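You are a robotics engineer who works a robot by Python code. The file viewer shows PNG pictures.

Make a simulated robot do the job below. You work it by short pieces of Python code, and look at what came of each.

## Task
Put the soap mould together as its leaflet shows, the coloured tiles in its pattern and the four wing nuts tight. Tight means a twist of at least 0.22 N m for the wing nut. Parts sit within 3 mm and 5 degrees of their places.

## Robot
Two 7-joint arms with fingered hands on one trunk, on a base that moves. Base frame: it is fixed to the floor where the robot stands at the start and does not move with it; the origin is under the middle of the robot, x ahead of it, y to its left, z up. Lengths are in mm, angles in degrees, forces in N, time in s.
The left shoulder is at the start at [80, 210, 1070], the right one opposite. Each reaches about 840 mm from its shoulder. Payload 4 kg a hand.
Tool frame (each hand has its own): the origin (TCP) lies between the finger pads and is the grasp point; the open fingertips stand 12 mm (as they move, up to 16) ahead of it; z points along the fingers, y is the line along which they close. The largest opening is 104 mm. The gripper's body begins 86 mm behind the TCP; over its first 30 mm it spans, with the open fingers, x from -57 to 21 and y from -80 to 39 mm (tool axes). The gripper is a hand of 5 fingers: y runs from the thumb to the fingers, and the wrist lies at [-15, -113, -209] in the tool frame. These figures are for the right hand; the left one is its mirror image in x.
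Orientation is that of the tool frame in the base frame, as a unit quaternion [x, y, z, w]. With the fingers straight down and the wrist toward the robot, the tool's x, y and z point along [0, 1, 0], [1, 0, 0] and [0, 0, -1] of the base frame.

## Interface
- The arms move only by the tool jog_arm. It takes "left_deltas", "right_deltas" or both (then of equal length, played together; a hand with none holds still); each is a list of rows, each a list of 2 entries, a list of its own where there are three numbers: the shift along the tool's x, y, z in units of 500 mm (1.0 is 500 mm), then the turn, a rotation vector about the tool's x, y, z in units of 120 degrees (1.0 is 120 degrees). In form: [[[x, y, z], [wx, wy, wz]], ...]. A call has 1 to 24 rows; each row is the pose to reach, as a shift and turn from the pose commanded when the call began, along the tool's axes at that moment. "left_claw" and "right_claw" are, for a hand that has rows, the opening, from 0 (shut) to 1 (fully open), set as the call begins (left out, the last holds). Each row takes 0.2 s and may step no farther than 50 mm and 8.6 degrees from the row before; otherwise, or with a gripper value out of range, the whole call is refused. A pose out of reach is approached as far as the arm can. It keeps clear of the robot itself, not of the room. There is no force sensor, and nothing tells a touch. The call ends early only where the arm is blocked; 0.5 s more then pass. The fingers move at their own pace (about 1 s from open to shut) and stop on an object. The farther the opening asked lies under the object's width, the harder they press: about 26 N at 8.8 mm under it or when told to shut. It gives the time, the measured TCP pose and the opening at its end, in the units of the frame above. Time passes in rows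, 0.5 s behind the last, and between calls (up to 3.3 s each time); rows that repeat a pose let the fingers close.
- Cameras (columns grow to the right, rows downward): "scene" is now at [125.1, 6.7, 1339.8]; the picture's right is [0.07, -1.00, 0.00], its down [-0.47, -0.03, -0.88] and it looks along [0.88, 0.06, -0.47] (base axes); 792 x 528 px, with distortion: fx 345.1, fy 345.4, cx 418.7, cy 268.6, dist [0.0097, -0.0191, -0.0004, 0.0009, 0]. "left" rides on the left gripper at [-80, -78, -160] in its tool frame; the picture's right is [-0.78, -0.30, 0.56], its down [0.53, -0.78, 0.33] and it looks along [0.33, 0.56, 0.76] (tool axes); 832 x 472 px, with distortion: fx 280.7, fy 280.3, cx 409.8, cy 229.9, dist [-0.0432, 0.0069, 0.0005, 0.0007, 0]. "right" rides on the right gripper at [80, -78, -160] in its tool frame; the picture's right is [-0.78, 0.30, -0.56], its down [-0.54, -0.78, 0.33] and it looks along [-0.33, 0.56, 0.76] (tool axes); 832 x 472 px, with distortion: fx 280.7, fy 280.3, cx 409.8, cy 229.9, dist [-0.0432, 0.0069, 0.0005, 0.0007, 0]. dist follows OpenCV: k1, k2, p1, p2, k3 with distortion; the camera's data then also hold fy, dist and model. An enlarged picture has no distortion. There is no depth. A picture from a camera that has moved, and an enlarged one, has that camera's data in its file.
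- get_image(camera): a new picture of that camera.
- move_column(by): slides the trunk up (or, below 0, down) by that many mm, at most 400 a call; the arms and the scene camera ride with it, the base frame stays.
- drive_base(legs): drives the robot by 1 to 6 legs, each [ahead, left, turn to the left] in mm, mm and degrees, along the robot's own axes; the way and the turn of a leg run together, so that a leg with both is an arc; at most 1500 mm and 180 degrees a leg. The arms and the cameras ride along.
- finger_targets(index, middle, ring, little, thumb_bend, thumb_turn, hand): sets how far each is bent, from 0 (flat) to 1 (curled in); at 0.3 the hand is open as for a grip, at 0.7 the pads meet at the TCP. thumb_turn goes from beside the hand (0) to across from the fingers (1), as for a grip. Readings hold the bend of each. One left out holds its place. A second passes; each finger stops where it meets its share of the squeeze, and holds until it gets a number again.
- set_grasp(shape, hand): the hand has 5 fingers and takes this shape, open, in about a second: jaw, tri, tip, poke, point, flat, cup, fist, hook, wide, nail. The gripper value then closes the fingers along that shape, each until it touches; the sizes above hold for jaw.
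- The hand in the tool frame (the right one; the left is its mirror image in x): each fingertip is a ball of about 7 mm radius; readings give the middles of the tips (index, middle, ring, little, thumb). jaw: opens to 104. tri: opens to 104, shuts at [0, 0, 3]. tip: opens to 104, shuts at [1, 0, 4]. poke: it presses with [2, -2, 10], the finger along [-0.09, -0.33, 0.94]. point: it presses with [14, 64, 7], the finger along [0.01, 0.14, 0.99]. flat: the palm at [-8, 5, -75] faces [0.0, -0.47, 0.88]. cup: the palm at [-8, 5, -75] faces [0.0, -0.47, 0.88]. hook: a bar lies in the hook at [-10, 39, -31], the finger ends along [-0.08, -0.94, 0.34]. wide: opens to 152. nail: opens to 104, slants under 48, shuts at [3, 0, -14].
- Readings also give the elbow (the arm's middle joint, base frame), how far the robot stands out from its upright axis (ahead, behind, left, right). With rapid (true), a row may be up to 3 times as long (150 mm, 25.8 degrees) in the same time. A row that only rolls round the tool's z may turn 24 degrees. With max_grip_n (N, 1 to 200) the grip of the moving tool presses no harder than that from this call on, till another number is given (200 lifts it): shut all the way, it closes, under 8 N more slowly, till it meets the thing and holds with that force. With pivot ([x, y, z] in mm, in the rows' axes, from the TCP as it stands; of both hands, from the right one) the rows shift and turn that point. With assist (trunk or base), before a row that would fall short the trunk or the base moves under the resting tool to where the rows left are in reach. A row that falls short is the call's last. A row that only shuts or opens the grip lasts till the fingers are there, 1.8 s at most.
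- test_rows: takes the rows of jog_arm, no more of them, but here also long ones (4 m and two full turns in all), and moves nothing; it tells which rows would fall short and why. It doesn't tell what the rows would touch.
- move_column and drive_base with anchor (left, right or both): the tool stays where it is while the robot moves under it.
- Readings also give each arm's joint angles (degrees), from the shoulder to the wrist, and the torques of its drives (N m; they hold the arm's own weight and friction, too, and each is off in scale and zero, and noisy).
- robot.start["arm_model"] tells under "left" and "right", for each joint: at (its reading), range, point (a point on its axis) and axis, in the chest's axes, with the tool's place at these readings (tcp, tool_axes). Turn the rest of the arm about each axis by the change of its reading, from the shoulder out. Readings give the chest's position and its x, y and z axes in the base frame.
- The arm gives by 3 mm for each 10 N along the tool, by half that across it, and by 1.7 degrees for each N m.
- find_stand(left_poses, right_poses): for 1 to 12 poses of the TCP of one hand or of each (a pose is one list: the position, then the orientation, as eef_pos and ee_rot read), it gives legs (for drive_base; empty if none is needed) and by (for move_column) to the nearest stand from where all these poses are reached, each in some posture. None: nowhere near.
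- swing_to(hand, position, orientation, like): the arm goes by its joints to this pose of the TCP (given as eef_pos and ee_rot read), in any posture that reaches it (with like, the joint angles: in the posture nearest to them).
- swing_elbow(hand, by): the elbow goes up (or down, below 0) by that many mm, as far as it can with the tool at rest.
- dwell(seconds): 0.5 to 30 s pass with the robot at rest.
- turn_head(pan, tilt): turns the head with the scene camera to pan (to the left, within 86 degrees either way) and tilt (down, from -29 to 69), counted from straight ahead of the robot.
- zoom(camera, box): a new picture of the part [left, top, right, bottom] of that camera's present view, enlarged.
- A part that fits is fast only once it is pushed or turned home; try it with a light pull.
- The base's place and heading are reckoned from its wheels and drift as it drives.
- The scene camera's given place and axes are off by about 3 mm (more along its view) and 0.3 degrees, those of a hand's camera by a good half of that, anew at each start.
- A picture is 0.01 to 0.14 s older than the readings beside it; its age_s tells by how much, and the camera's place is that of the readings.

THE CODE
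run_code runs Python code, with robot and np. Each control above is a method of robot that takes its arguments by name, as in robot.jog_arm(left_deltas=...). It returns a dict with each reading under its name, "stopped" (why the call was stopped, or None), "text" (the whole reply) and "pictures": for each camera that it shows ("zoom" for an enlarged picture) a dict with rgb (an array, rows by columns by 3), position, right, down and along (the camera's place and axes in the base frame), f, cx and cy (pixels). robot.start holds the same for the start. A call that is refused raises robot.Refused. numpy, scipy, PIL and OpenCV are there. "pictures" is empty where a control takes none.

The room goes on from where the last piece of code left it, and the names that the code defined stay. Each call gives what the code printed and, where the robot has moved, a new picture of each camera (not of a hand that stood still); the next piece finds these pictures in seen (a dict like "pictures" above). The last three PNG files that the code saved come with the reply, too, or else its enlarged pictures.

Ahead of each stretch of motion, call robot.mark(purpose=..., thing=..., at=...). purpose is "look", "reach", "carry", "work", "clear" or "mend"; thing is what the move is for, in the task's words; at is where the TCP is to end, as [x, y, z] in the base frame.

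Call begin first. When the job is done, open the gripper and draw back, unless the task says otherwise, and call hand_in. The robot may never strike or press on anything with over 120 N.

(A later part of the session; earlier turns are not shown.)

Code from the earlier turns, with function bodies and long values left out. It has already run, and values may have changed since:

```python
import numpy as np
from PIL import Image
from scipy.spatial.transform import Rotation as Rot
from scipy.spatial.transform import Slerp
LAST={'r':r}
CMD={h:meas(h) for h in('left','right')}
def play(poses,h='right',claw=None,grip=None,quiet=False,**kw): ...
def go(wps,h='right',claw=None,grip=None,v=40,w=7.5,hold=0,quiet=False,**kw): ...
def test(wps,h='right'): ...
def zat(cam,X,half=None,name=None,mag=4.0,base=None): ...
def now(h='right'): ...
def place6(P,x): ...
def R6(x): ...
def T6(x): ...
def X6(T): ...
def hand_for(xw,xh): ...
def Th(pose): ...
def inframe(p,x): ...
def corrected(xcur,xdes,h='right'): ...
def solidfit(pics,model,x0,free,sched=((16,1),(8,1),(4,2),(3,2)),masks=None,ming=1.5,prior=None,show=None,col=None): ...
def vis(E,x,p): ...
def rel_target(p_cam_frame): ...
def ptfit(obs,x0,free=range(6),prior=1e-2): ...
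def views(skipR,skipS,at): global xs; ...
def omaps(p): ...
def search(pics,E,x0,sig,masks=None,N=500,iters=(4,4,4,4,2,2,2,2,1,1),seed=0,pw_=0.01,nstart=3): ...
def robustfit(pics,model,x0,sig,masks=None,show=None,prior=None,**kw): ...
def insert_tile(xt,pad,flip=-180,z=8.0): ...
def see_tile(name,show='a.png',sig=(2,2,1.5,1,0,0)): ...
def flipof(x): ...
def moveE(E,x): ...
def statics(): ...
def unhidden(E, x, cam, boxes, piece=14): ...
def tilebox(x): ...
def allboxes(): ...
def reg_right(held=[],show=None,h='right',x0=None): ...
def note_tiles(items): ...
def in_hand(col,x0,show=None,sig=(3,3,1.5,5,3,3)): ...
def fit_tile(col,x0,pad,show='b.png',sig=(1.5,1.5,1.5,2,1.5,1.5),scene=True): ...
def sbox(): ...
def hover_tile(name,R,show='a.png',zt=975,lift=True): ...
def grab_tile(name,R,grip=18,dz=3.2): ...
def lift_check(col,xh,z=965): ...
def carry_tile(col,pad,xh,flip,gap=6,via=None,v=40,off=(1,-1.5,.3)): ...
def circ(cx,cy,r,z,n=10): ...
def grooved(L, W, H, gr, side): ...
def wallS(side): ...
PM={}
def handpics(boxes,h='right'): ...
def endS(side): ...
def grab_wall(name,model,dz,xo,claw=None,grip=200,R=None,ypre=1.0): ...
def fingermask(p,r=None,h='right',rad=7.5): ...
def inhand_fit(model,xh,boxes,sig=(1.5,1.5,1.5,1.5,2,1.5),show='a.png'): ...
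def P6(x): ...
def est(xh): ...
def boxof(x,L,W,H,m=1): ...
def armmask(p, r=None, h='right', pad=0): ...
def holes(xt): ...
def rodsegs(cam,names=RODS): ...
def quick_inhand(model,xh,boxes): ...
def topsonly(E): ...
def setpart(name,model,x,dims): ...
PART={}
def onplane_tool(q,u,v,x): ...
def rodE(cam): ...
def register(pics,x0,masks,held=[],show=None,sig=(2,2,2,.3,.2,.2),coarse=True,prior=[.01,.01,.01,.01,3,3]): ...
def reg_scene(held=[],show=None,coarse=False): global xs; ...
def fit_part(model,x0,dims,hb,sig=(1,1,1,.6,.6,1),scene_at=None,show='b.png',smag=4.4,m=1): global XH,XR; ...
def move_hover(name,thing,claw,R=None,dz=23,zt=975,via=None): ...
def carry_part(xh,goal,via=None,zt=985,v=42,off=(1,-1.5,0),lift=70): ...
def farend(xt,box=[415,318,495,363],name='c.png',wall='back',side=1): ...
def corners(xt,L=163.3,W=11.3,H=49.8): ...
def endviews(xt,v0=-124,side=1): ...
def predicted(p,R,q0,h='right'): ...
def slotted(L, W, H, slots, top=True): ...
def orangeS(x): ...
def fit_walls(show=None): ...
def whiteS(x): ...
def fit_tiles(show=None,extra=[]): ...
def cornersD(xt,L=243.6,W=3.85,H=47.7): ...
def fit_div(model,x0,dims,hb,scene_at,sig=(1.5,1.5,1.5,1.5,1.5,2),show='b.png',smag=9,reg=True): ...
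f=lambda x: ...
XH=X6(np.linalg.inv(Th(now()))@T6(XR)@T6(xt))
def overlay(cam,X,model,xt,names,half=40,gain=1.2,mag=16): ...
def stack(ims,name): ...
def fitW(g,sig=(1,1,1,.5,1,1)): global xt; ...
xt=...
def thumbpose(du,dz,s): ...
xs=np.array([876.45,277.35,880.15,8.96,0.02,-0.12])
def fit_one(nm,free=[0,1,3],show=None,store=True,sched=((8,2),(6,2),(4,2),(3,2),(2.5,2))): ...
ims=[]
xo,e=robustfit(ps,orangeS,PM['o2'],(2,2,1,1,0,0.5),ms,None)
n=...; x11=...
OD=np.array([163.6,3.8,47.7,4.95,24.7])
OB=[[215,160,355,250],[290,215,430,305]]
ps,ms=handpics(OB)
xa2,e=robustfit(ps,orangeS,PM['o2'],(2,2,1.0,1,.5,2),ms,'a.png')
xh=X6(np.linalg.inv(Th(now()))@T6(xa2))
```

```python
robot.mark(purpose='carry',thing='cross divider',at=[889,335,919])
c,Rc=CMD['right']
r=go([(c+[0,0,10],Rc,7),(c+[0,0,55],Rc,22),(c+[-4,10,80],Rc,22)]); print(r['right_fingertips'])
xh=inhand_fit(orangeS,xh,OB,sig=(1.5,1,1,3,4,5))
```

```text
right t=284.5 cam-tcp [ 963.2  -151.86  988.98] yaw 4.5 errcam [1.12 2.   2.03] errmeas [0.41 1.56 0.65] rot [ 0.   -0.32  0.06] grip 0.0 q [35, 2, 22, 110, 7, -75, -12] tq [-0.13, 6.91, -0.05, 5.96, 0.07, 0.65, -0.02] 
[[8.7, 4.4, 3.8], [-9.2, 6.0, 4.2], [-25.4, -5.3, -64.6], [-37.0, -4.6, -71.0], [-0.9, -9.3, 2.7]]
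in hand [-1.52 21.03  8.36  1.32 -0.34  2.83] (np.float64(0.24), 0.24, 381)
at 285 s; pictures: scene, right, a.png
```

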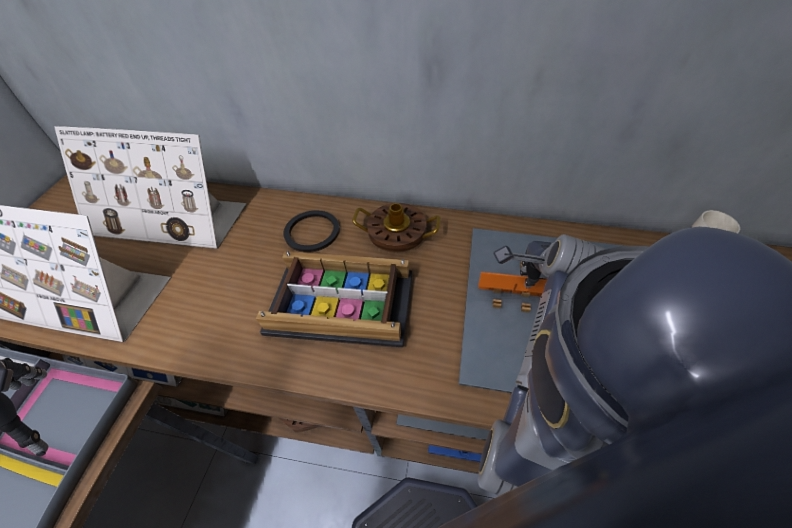

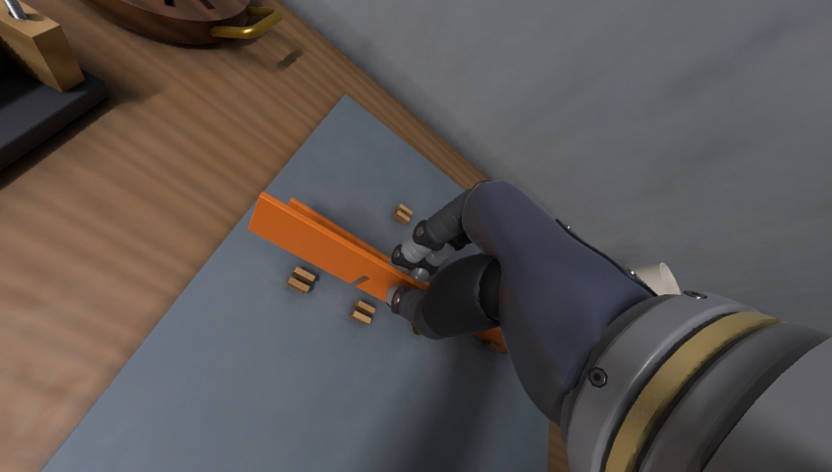

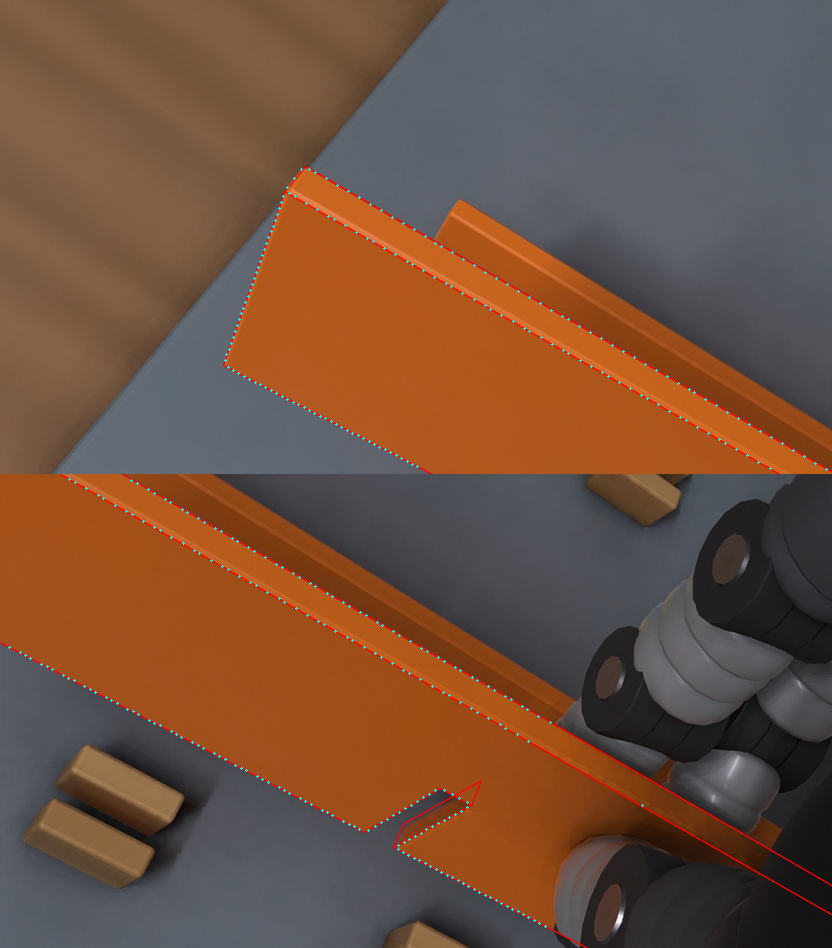

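```python
def carry_on(xh,goal,via,zt=990,off=(1,-1.5,0),v=44):
    p,R=hand_for(P6(goal),xh); p=p+off
    c,Rc=CMD['right']; sl=Slerp([0,1],Rot.from_matrix([Rc,R]))
    w=[(np.r_[via,zt+6],sl(.55).as_matrix()),(np.r_[p[:2]+.04*(c-p)[:2],max(zt,p[2]+10)],R),(p,R,10)]
    test(w); r=go(w,v=v,w=7); print(r['right_fingertips']); return r
def fitO(g,sig=(1,1,1,.6,1,1.5),show=None,views=True):
    global xt
    xt=fit_part(orangeS,g,(164,4,48),OB,sig=sig,scene_at=[(-35,g[1],g[2]-22)],smag=9,show=show)
    print('far, near foot',place6([[0,-81.8,-47.7],[0,81.8,-47.7],[0,0,-47.7]],xt).round(2).tolist())
    v0=round(g[1]/60)*60
    if views: stack([overlay('right',[-81,v0,50],orangeS,xt,['front'],32,1.1),overlay('right',[0,v0,42],orangeS,xt,['white'],32,1.1),overlay('scene',[-81,v0,52],orangeS,xt,['front'],mag=22,gain=1.1)],'c.png')
goal=[-0.8,60.35,105,90,0,0]
r=carry_on(xh,goal,(915,90))
fitO(goal,(2,2,1.5,1.5,1.5,2),'b.png')
```

```text
every row is in reach
right fingertips at the last pose, as now bent (base frame): [[879.0, 340.0, 971.0], [897.0, 343.0, 971.0], [915.0, 331.0, 1039.0], [927.0, 332.0, 1045.0], [890.0, 327.0, 971.0]]
right t=288.9 cam-tcp [890.41 336.01 975.23] yaw 97.2 errcam [ 1.25  0.6  -0.15] errmeas [ 1.24 -0.22  0.32] rot [-0.09  0.09 -0.02] grip 0.0 q [5, 43, -6, 52, 36, -69, -53] tq [0.0, 16.14, 0.96, 6.91, 0.54, 0.36, 0.02] 
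[[9.1, 3.9, 3.6], [-9.2, 6.0, 4.2], [-25.4, -5.3, -64.6], [-37.0, -4.6, -71.0], [-0.9, -9.3, 2.7]]
R [877.99 272.87 878.72   8.5   -0.3    0.2 ] (0.14, 0.27, 1034)
S [876.46 277.34 880.19   8.97   0.02  -0.18] (0.0, 0.2, 664)
part [  0.67  58.57 106.11  91.43   0.79   0.84] (np.float64(0.25), 0.26, 489) | in hand [-1.51 20.61  9.2   2.68  0.62  3.91]
far, near foot [[81.8, 59.87, 57.29], [-81.73, 55.83, 59.55], [0.03, 57.85, 58.42]]
at 289 s; pictures: scene, right, a.png, b.png, c.png
```

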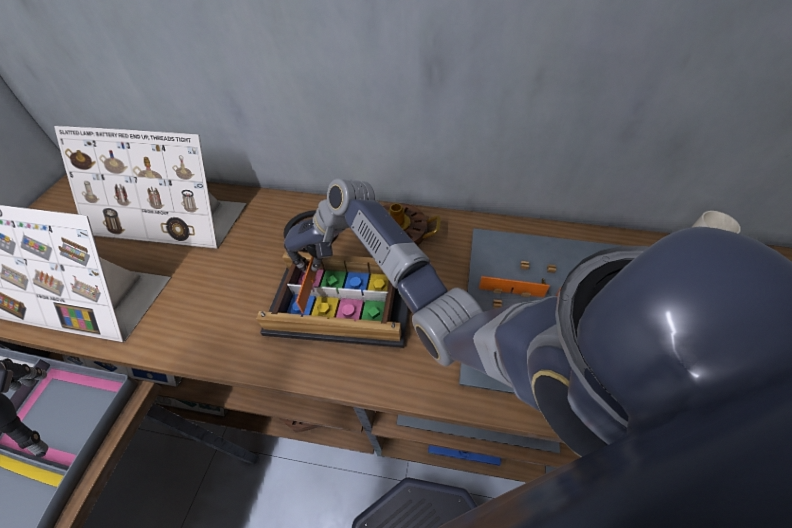

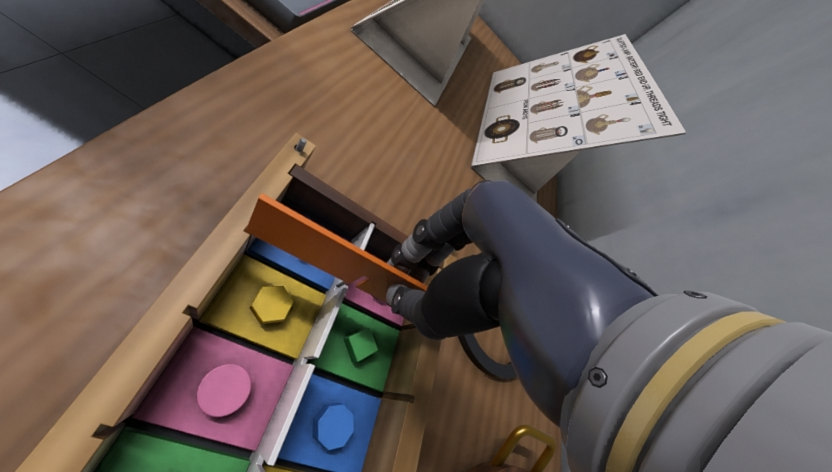

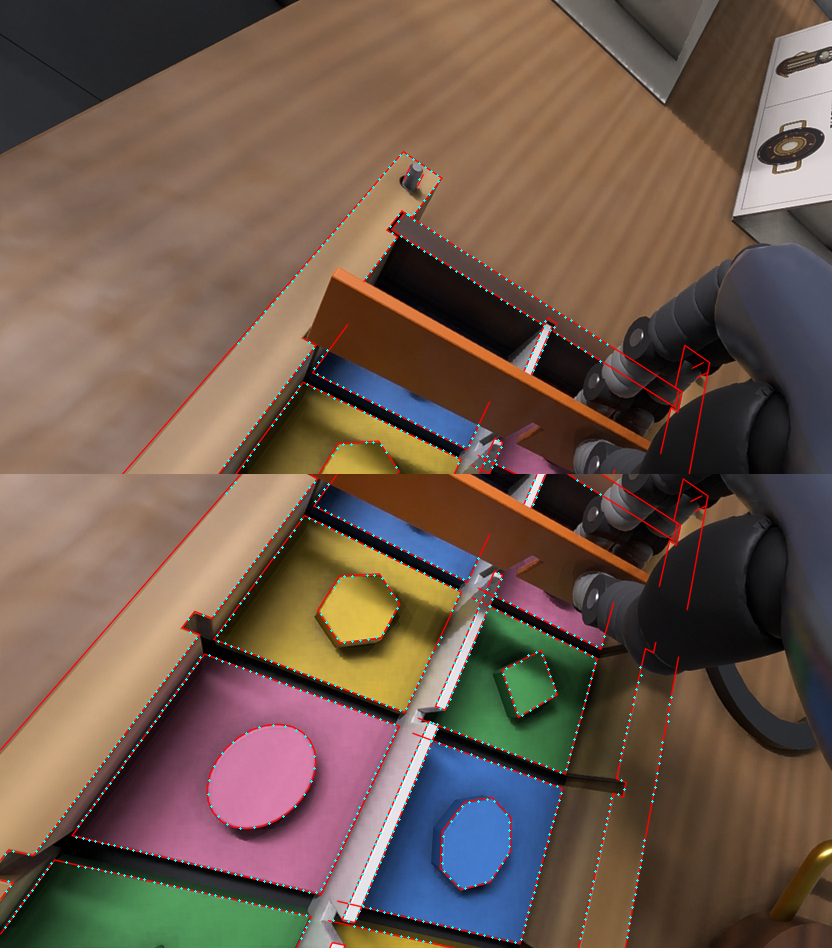

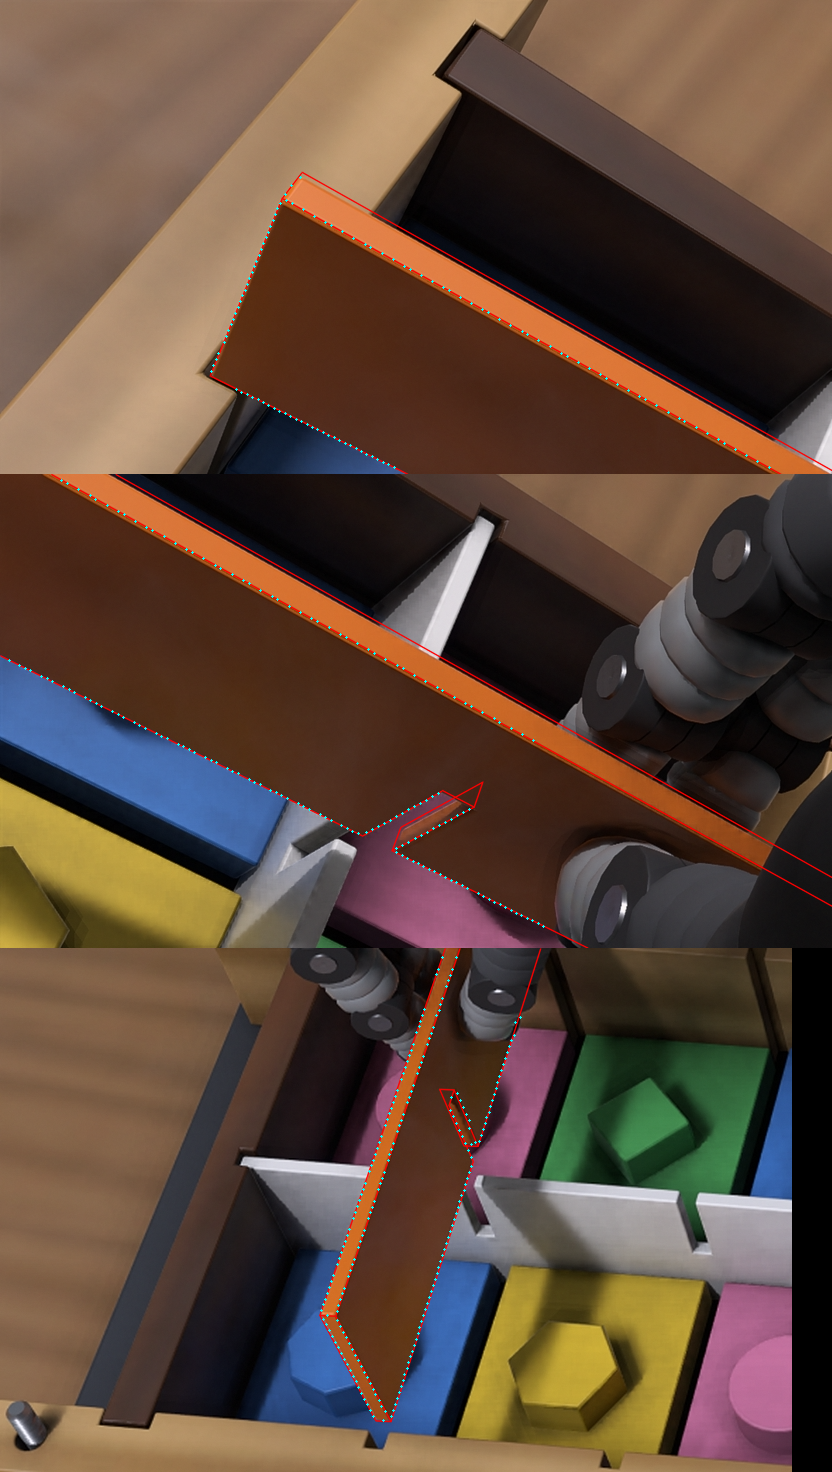

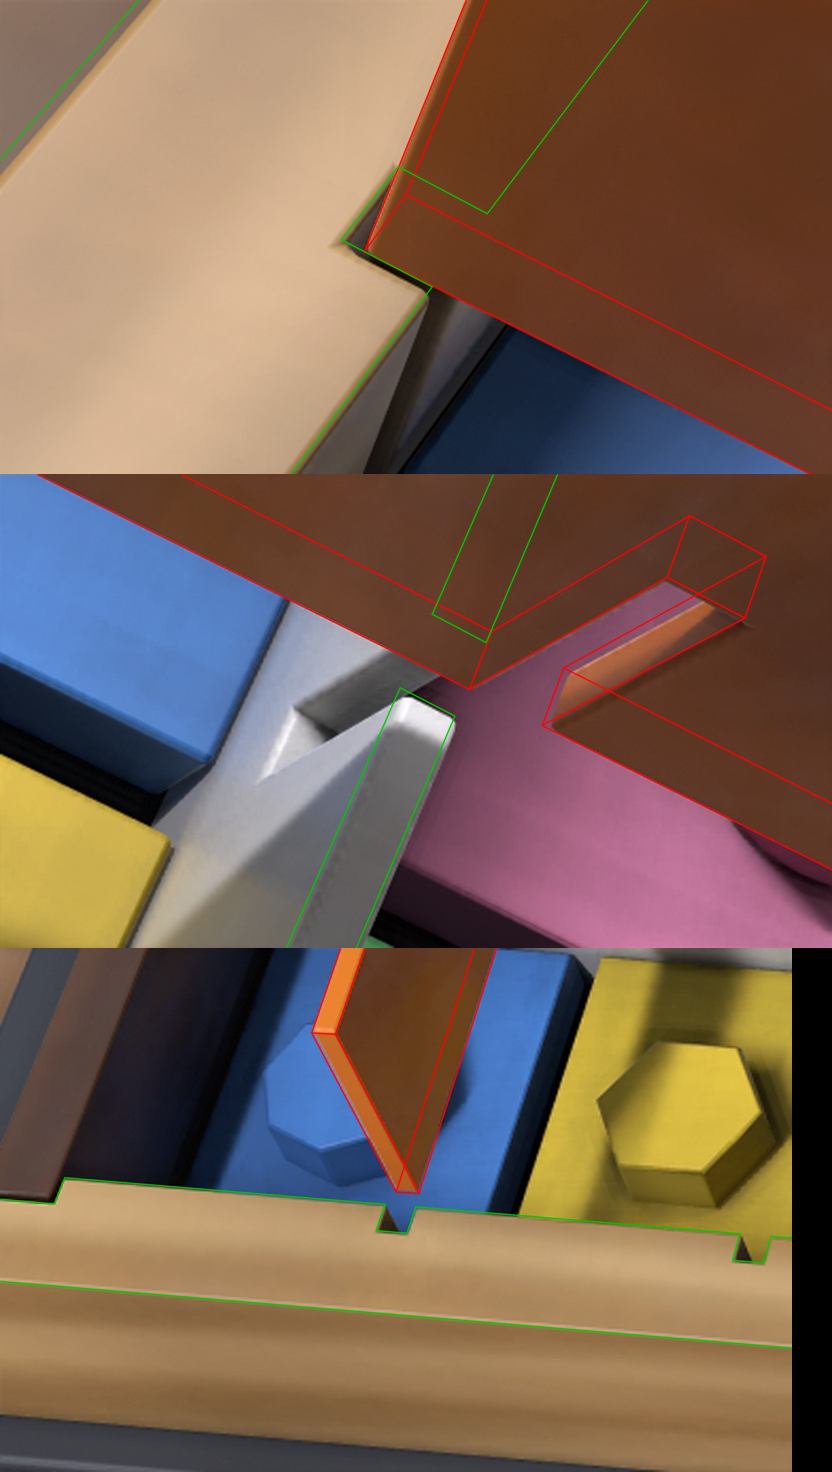

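```python
def fitO(g,sig=(1,1,1,.6,1,1.5),show=None,views=True):
    global xt,XH,XR
    g=np.array(g,float); held=[boxof(g,164,4,48,m=2)]
    XR,e1=reg_right(held,None); _,e2=reg_scene(held)
    ps,ms=handpics(OB); pics=[inframe(p,XR) for p in ps]
    P=zat('scene',xs[:3]+R6(xs)@np.array([-35,g[1],g[2]-22]),mag=9); ms.append(armmask(P)); pics.append(inframe(P,xs))
    x1,sc=search(pics,orangeS(g),g,sig,ms)
    E=orangeS(x1)
    if g[2]<97: E=unhidden(E,x1,pics[0]['position'],allboxes()+[boxof([0,0,10,0,0,0],240,160,10,m=0)],piece=12); E=unhidden(E,x1,pics[-1]['position'],allboxes(),piece=30)
    xt,e,n=solidfit(pics,lambda x:E,x1,range(6),sched=((8,1),(6,1),(4,2),(3,2),(2.5,2)),masks=ms,show=show,prior=[.05,.05,.05,.05,.2,.2])
    XH=X6(np.linalg.inv(Th(now()))@T6(XR)@T6(xt))
    print('R',XR,e1,'\npart',xt,e,n,'in hand',XH)
    print('far, near, mid foot',place6([[0,-81.8,-47.7],[0,81.8,-47.7],[0,0,-47.7]],xt).round(2).tolist())
    v0=round(g[1]/60)*60
    if views: stack([overlay('right',[-81,v0,50],orangeS,xt,['front'],32,1.1),overlay('right',[0,v0,42],orangeS,xt,['white'],32,1.1),overlay('scene',[-81,v0,52],orangeS,xt,['front'],mag=22,gain=1.1)],'c.png')
fitO(xt,views=False)
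g=[-0.9,60.4,100.2,89.95,0,0]
go([corrected(xt,g)+(2.5,)],w=1.5)
fitO(g,show='b.png')
```

```text
R [878.   272.87 878.72   8.49  -0.31   0.2 ] (0.14, 0.28, 1010) 
part [  0.7   58.28 105.8   91.45   0.8    0.32] 0.36 534 in hand [-1.79 20.57  8.89  2.7   0.63  3.39]
far, near, mid foot [[81.81, 60.06, 56.97], [-81.73, 55.93, 59.24], [0.04, 58.0, 58.1]]
right t=289.9 cam-tcp [888.37 339.43 971.28] yaw 95.8 errcam [0.87 2.6  1.21] errmeas [ 1.8   0.47 -0.47] rot [-0.02 -0.    0.01] grip 0.0 q [5, 42, -6, 53, 34, -67, -51] tq [-0.27, 15.16, 0.55, 6.85, 0.41, 0.39, 0.09] 
R [877.55 275.18 879.7    8.46  -0.26   0.23] (0.13, 0.31, 1039) 
part [ -1.5   60.56 100.37  88.81  -0.59  -0.  ] 0.38 526 in hand [-1.45 21.13  8.76  1.49  0.09  3.42]
far, near, mid foot [[80.77, 58.86, 53.52], [-82.78, 62.26, 51.83], [-1.01, 60.56, 52.68]]
at 290 s; pictures: scene, right, b.png, c.png
```

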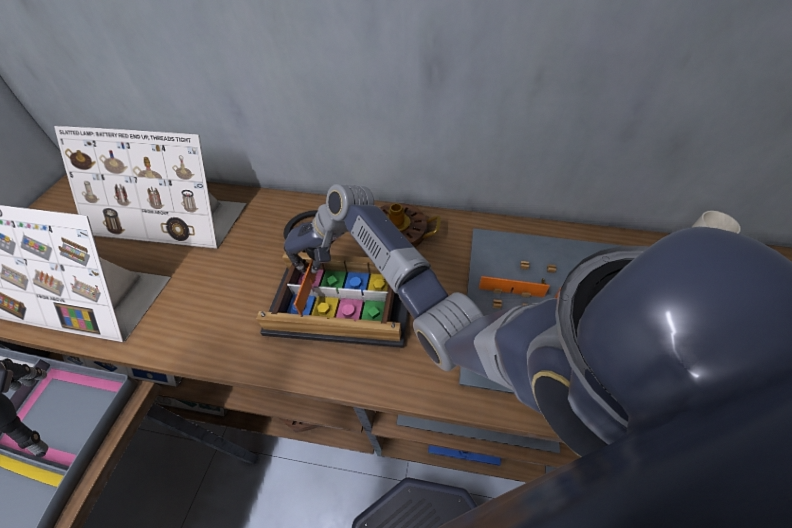

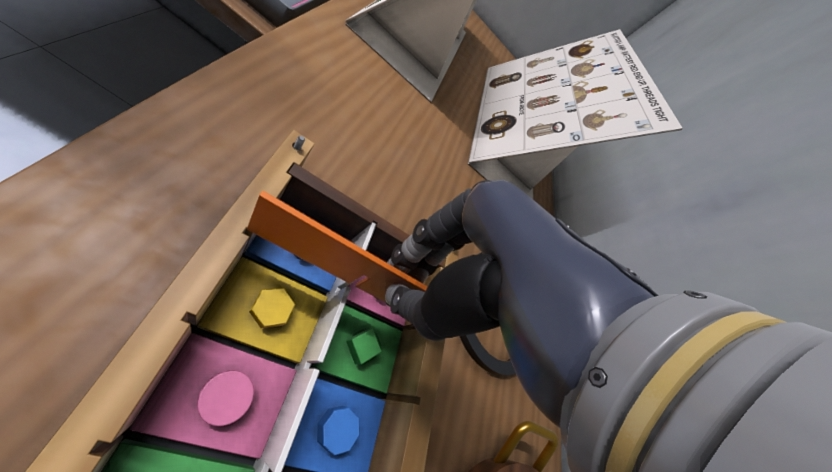

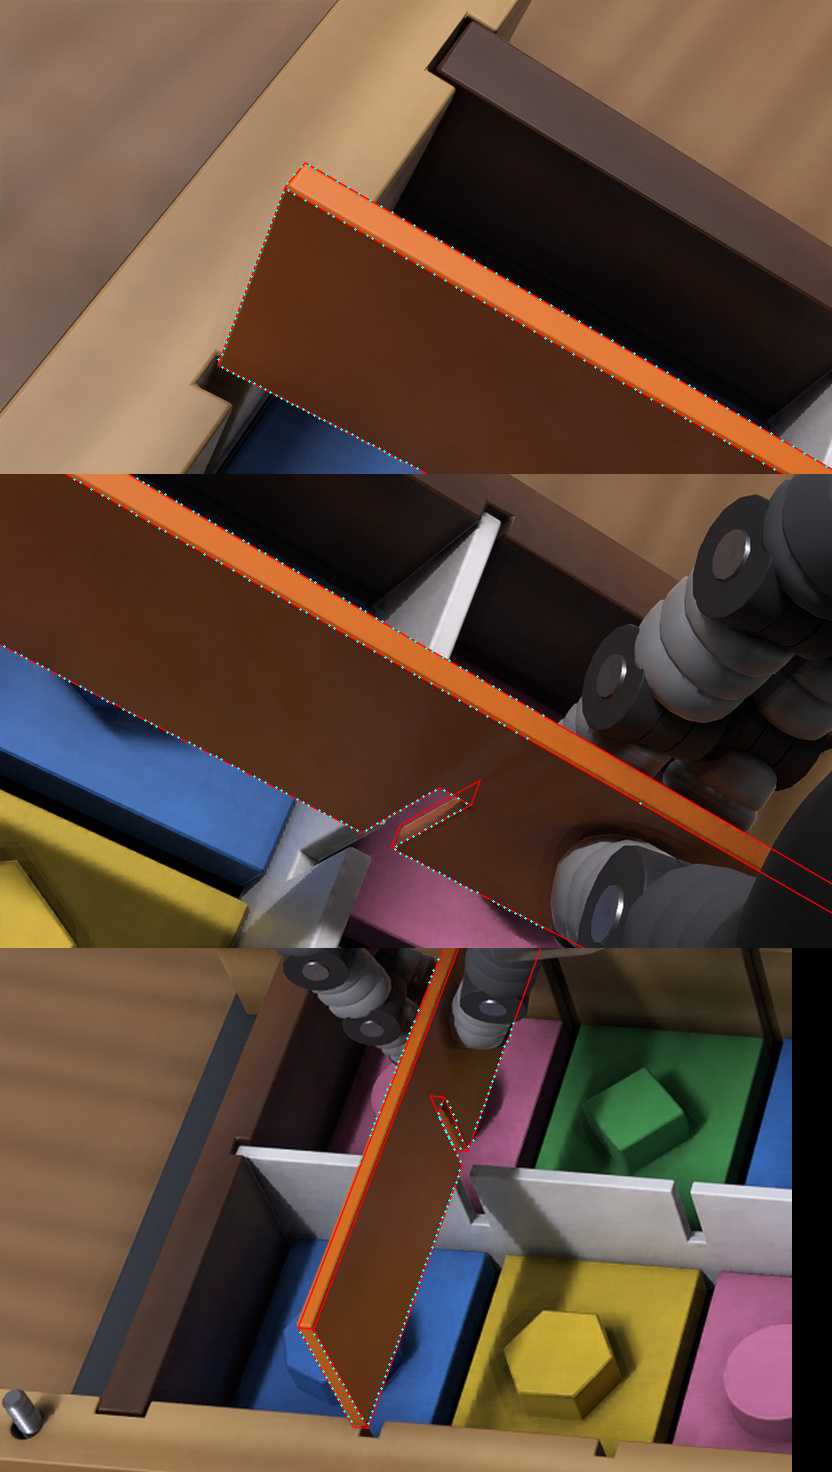

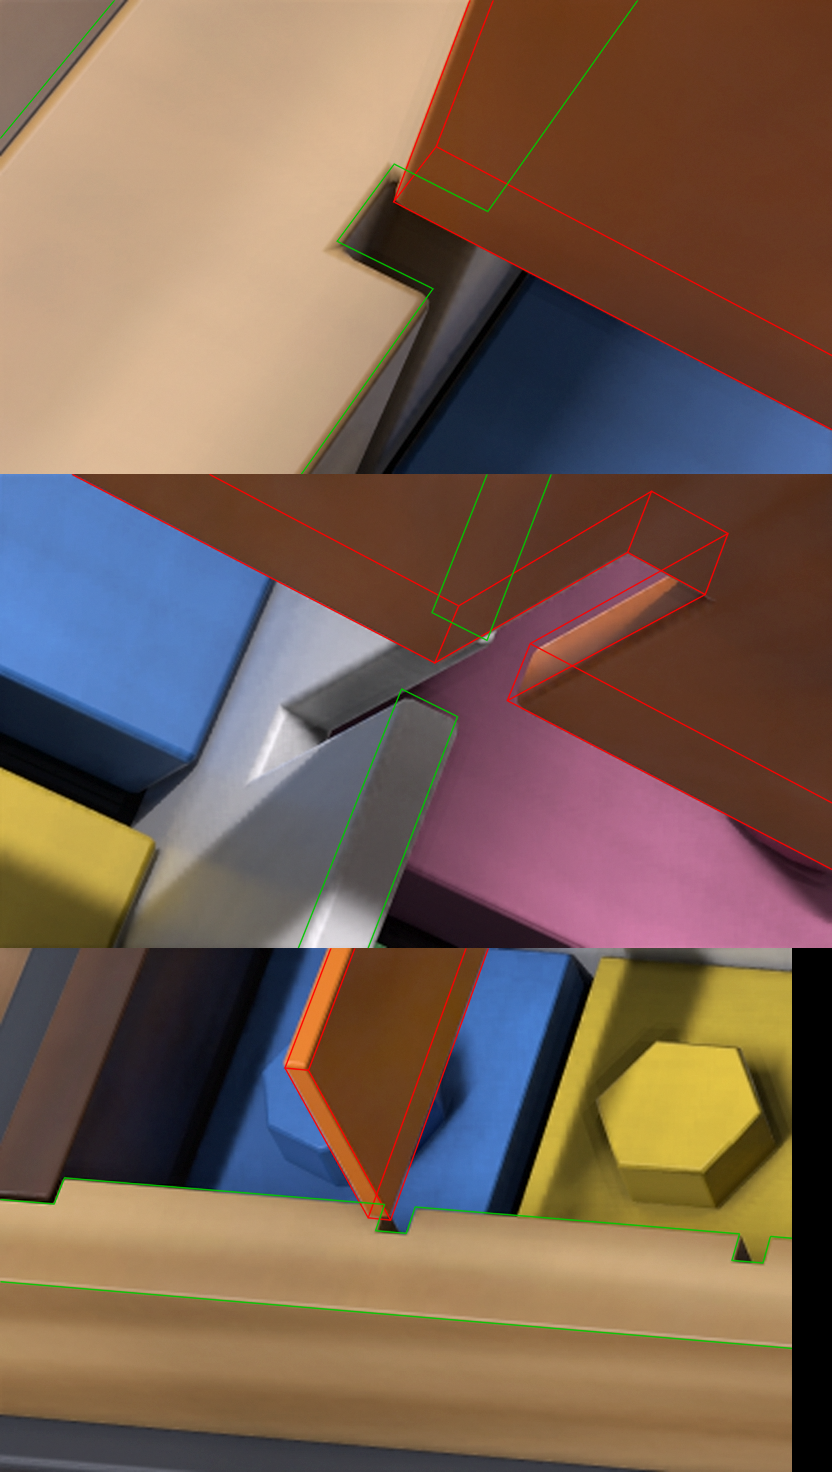

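```python
print(LAST['r']['right_fingertips'])
g=[-1.2,60.3,99.6,89.95,-0.3,0]
r=go([corrected(xt,g)+(1,)],w=.7); print(r['right_fingertips'])
fitO(g)
```

```text
[[9.2, 4.7, 4.0], [-8.5, 5.0, 3.1], [-25.4, -5.3, -64.6], [-37.0, -4.6, -71.0], [-0.1, -9.5, 2.2]]
right t=290.7 cam-tcp [886.97 338.39 969.47] yaw 96.9 errcam [-0.73  1.38  0.28] errmeas [-1.1   0.79 -0.59] rot [ 0.23 -0.1  -0.06] grip 0.0 q [5, 42, -6, 52, 35, -67, -53] tq [-0.45, 15.32, 0.91, 6.48, 0.47, 0.55, 0.11] 
[[9.2, 4.7, 4.0], [-8.5, 5.0, 3.1], [-25.4, -5.3, -64.6], [-37.0, -4.6, -71.0], [-0.1, -9.5, 2.2]]
R [876.5  273.24 879.31   8.56  -0.33   0.3 ] (0.13, 0.31, 1019) 
part [-1.68 60.98 99.08 89.79 -0.5  -0.28] 0.39 533 in hand [-1.43 21.14  8.74  1.51  0.1   3.43]
far, near, mid foot [[80.53, 60.91, 52.09], [-83.06, 61.52, 50.67], [-1.27, 61.22, 51.38]]
at 291 s; pictures: scene, c.png
```

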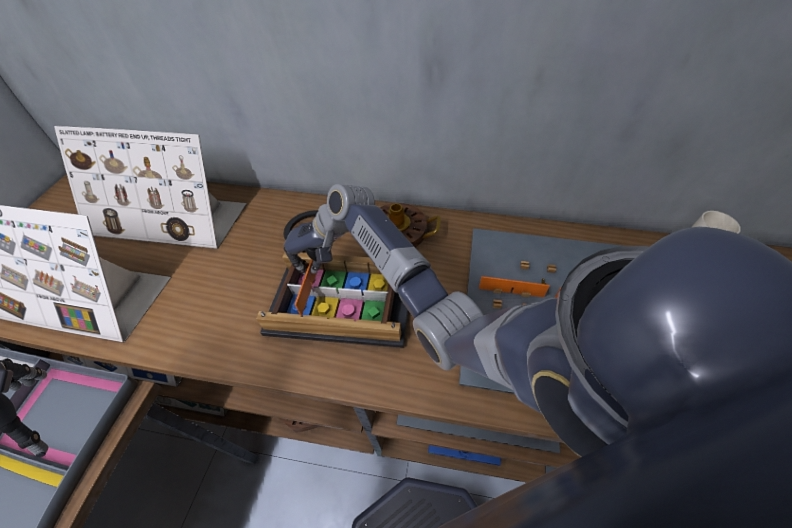

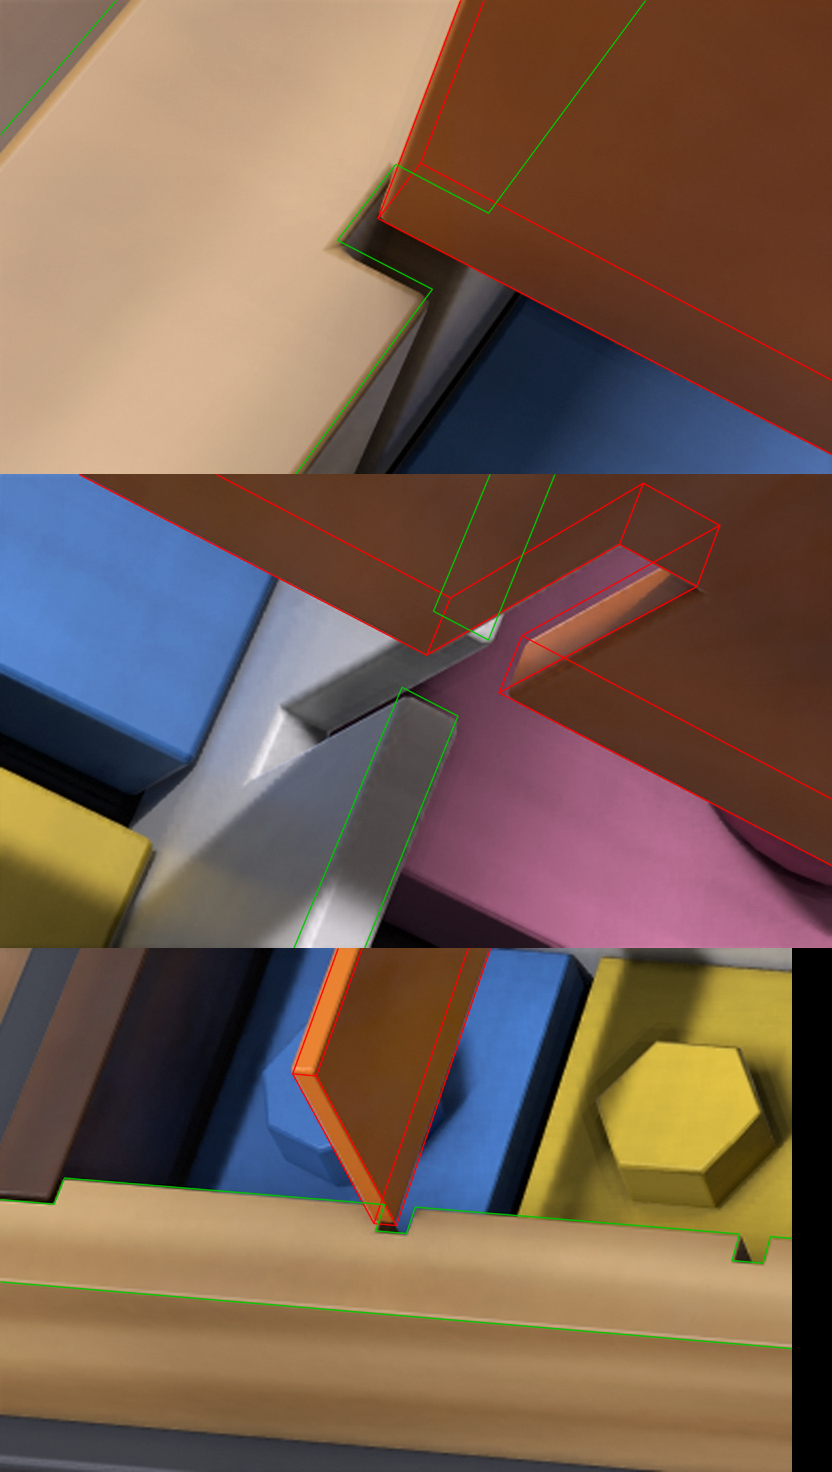

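```python
def seq(xc,steps):
    return [corrected(xc,np.array(xc)+np.array(d,float)) for d in steps]
st=[[.1,-.45,-.1,.08,.1,0],[.2,-.8,-.4,.15,.15,0],[.2,-.95,-1.1,.15,.2,0],[.2,-1.05,-1.9,.15,.25,0],[.2,-1.05,-2.9,.15,.3,0],[.2,-1.0,-4,.15,.3,0]]
r=play(seq(xt,st)); print(r['right_fingertips'])
fitO(xt+st[-1],sig=(1,1,1.2,.6,1.5,1.5))
```

```text
right t=292.1 cam-tcp [887.88 336.54 965.45] yaw 97.2 errcam [-0.12  0.44  0.37] errmeas [-0.29  0.3  -0.38] rot [0.21 0.13 0.13] grip 0.0 q [5, 42, -6, 51, 36, -67, -54] tq [-0.5, 15.34, 0.68, 6.4, 0.45, 0.47, 0.07] 
[[9.2, 4.7, 4.0], [-8.5, 5.0, 3.1], [-25.4, -5.3, -64.6], [-37.0, -4.6, -71.0], [-0.1, -9.5, 2.2]]
R [877.49 273.64 878.4    8.45  -0.07   0.27] (0.13, 0.3, 1058) 
part [-2.07 58.95 95.91 90.19  0.01 -0.53] 0.35 626 in hand [-1.56 21.13  8.78  1.45  0.05  2.94]
far, near, mid foot [[79.72, 59.67, 48.19], [-83.88, 59.11, 48.22], [-2.08, 59.39, 48.21]]
at 292 s; pictures: scene, right, c.png
```

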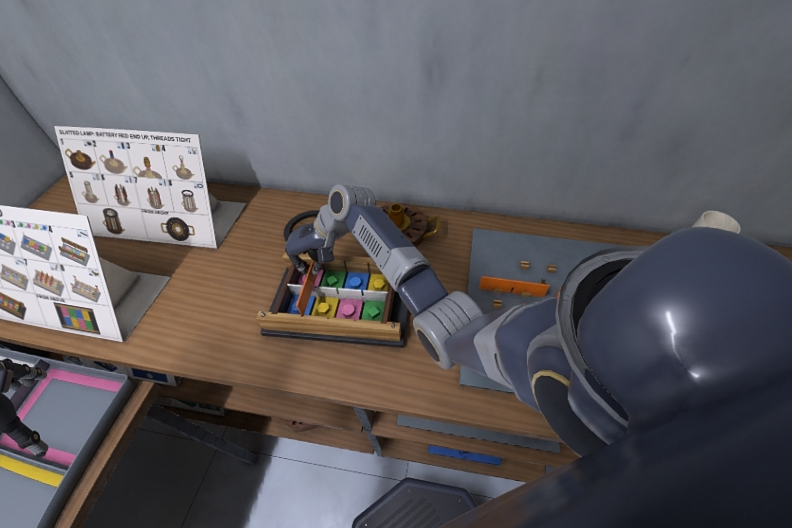

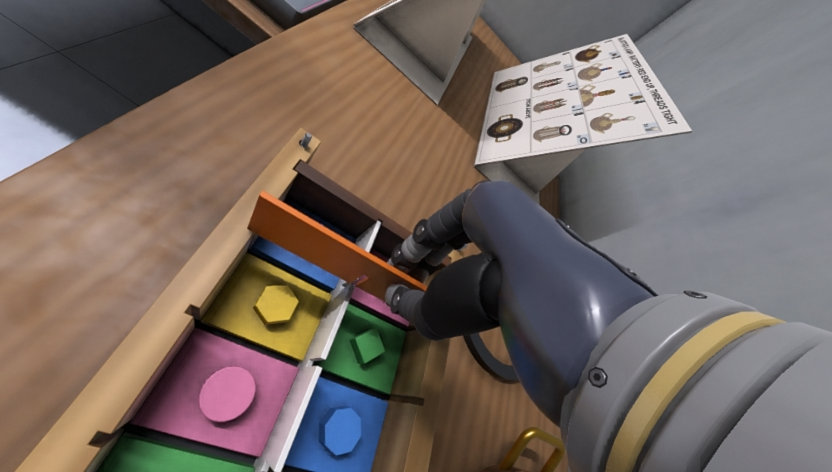

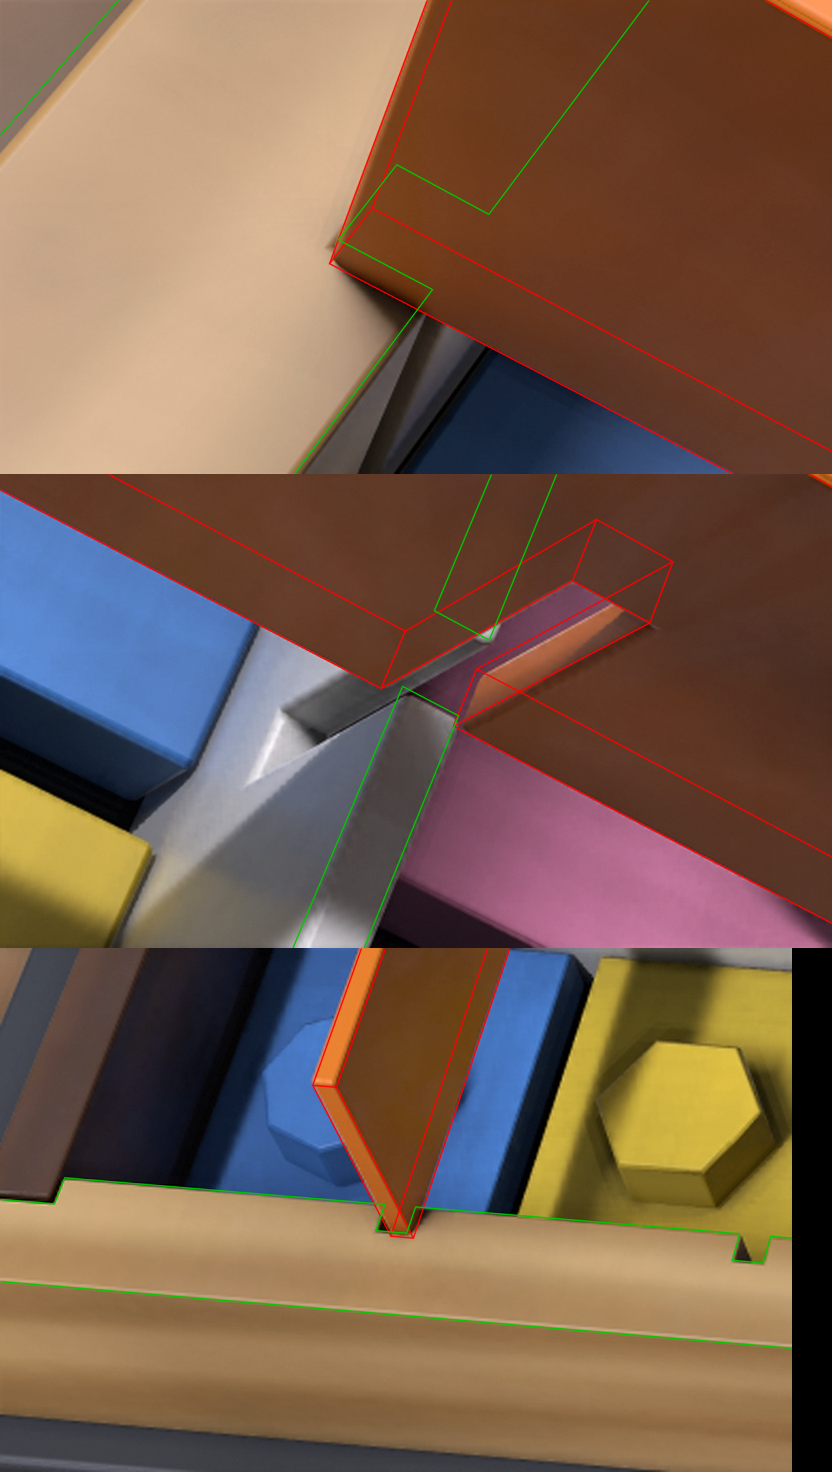

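```python
st=[[.5,.2,-.4,-.05,0,0],[.9,.6,-.7,-.1,0,0],[.9,1.0,-.9,-.15,0,0],[.9,1.35,-1.2,-.18,0,0],[.9,1.6,-1.6,-.18,0,0],[.9,1.6,-2.3,-.18,0,0],[.9,1.5,-3.2,-.18,0,0]]
r=play(seq(xt,st)); print(r['right_fingertips'])
fitO(xt+st[-1],sig=(1,1,1.2,.6,1.5,1.5))
```

```text
right t=293.9 cam-tcp [887.28 338.15 961.51] yaw 97.2 errcam [-1.4   0.5  -0.37] errmeas [-0.68 -0.95 -0.08] rot [-0.03  0.06  0.3 ] grip 0.3 q [5, 42, -6, 50, 36, -66, -54] tq [-0.14, 15.27, 0.86, 6.76, 0.5, 0.45, 0.01] 
[[9.6, 3.7, 4.2], [-8.5, 5.0, 3.1], [-25.4, -5.3, -64.6], [-37.0, -4.6, -71.0], [-0.1, -9.5, 2.2]]
R [876.58 273.43 878.72   8.43  -0.31   0.23] (0.13, 0.29, 1069) 
part [-1.23 60.29 92.15 90.15  0.14 -0.15] 0.33 602 in hand [-1.63 20.95  9.03  1.4   0.16  3.3 ]
far, near, mid foot [[80.45, 60.63, 44.24], [-83.15, 60.2, 44.65], [-1.35, 60.41, 44.45]]
at 294 s; pictures: scene, right, c.png
```

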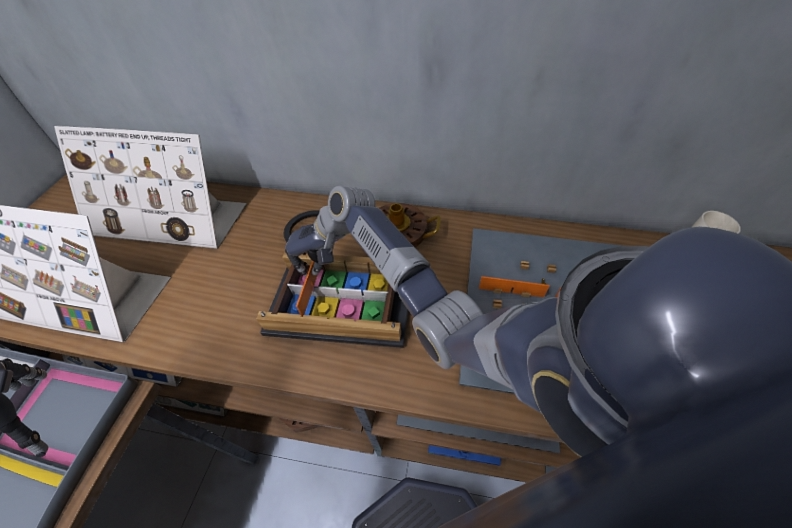

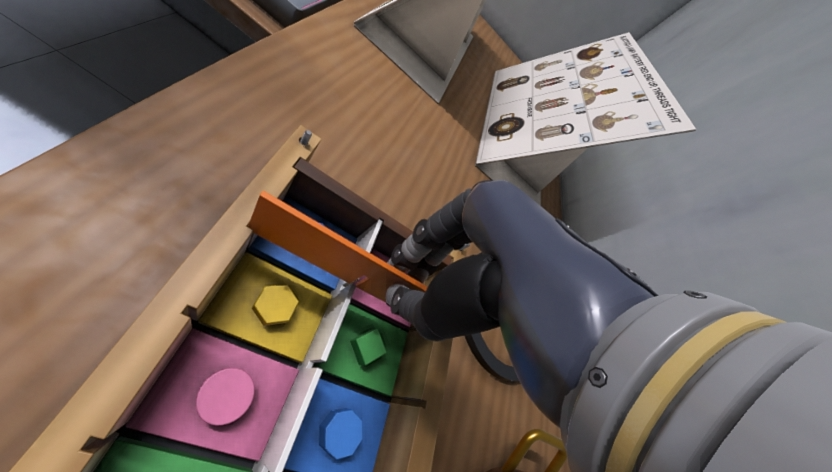

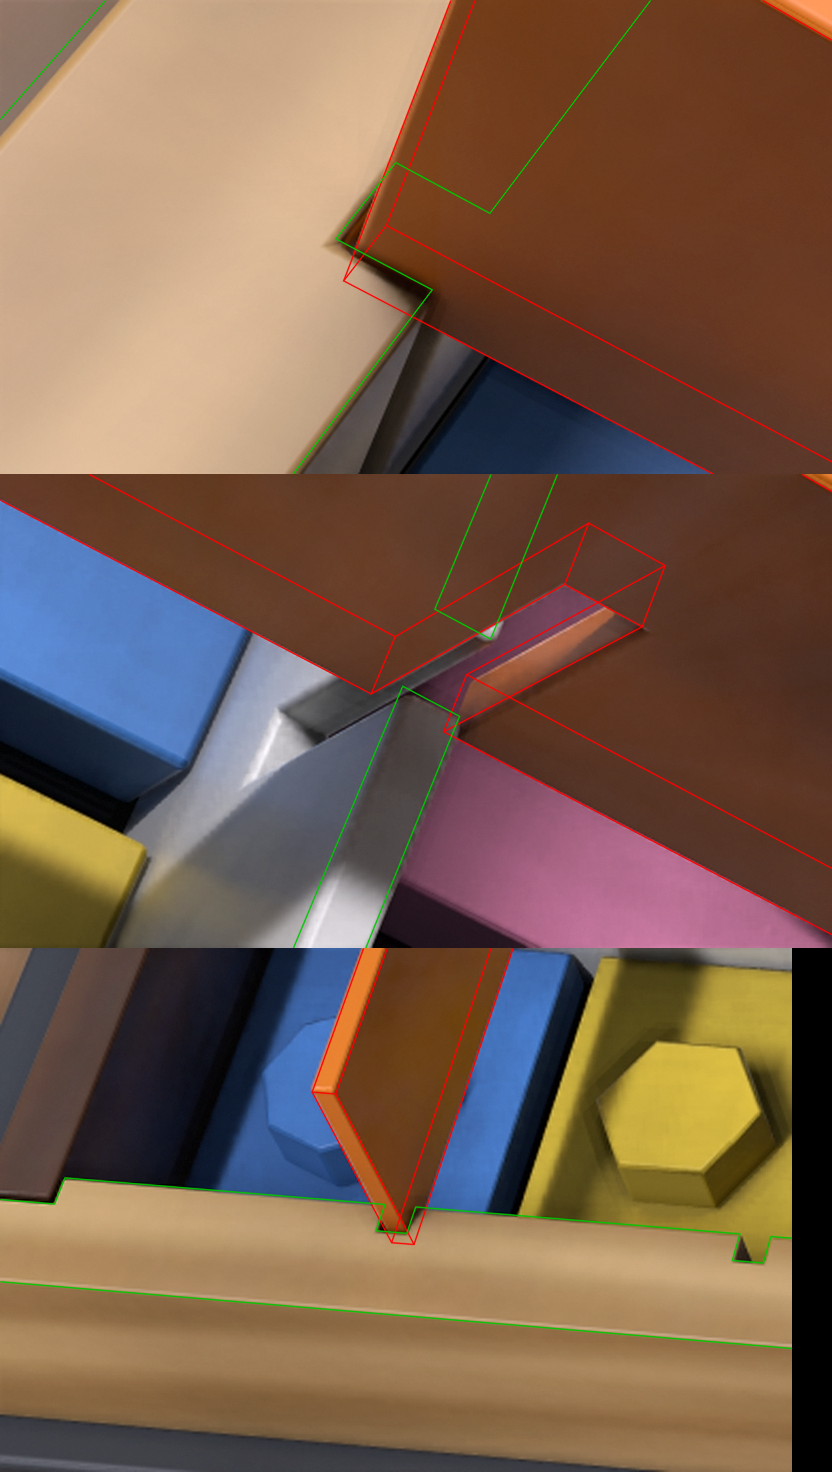

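```python
g=[-1.45,60.7,73.5,90.05,0,0]
r=go([corrected(xt,g)+(4,)],w=1); print(r['right_fingertips'])
fitO(g,sig=(1,1,1.2,.6,1.5,1.5),views=False)
stack([overlay('right',[-81,60,50],orangeS,xt,['front'],32,1.1),overlay('right',[0,60,38],orangeS,xt,['white'],32,1.1),overlay('scene',[0,60,38],orangeS,xt,['white'],mag=22,gain=1.1)],'c.png')
```

```text
right t=295.5 cam-tcp [888.58 339.42 943.16] yaw 96.7 errcam [ 0.15  1.45 -0.12] errmeas [ 0.17 -1.17 -1.18] rot [ 0.17 -0.04 -0.05] grip 0.4 q [4, 42, -6, 47, 36, -63, -56] tq [0.01, 15.31, 0.71, 7.14, 0.41, 0.46, 0.01] 
[[9.6, 3.7, 4.2], [-8.5, 5.0, 3.1], [-25.4, -5.3, -64.6], [-37.0, -4.6, -71.0], [-0.1, -9.5, 2.2]]
R [877.03 274.72 879.59   8.45  -0.18   0.35] (0.11, 0.39, 1107) 
part [-0.5  60.2  72.91 89.98 -0.37 -0.28] 0.26 552 in hand [-1.98 20.93  9.26  1.71  0.07  3.09]
far, near, mid foot [[81.6, 60.4, 25.74], [-82.0, 60.47, 24.68], [-0.2, 60.43, 25.21]]
at 296 s; pictures: scene, right, c.png
```

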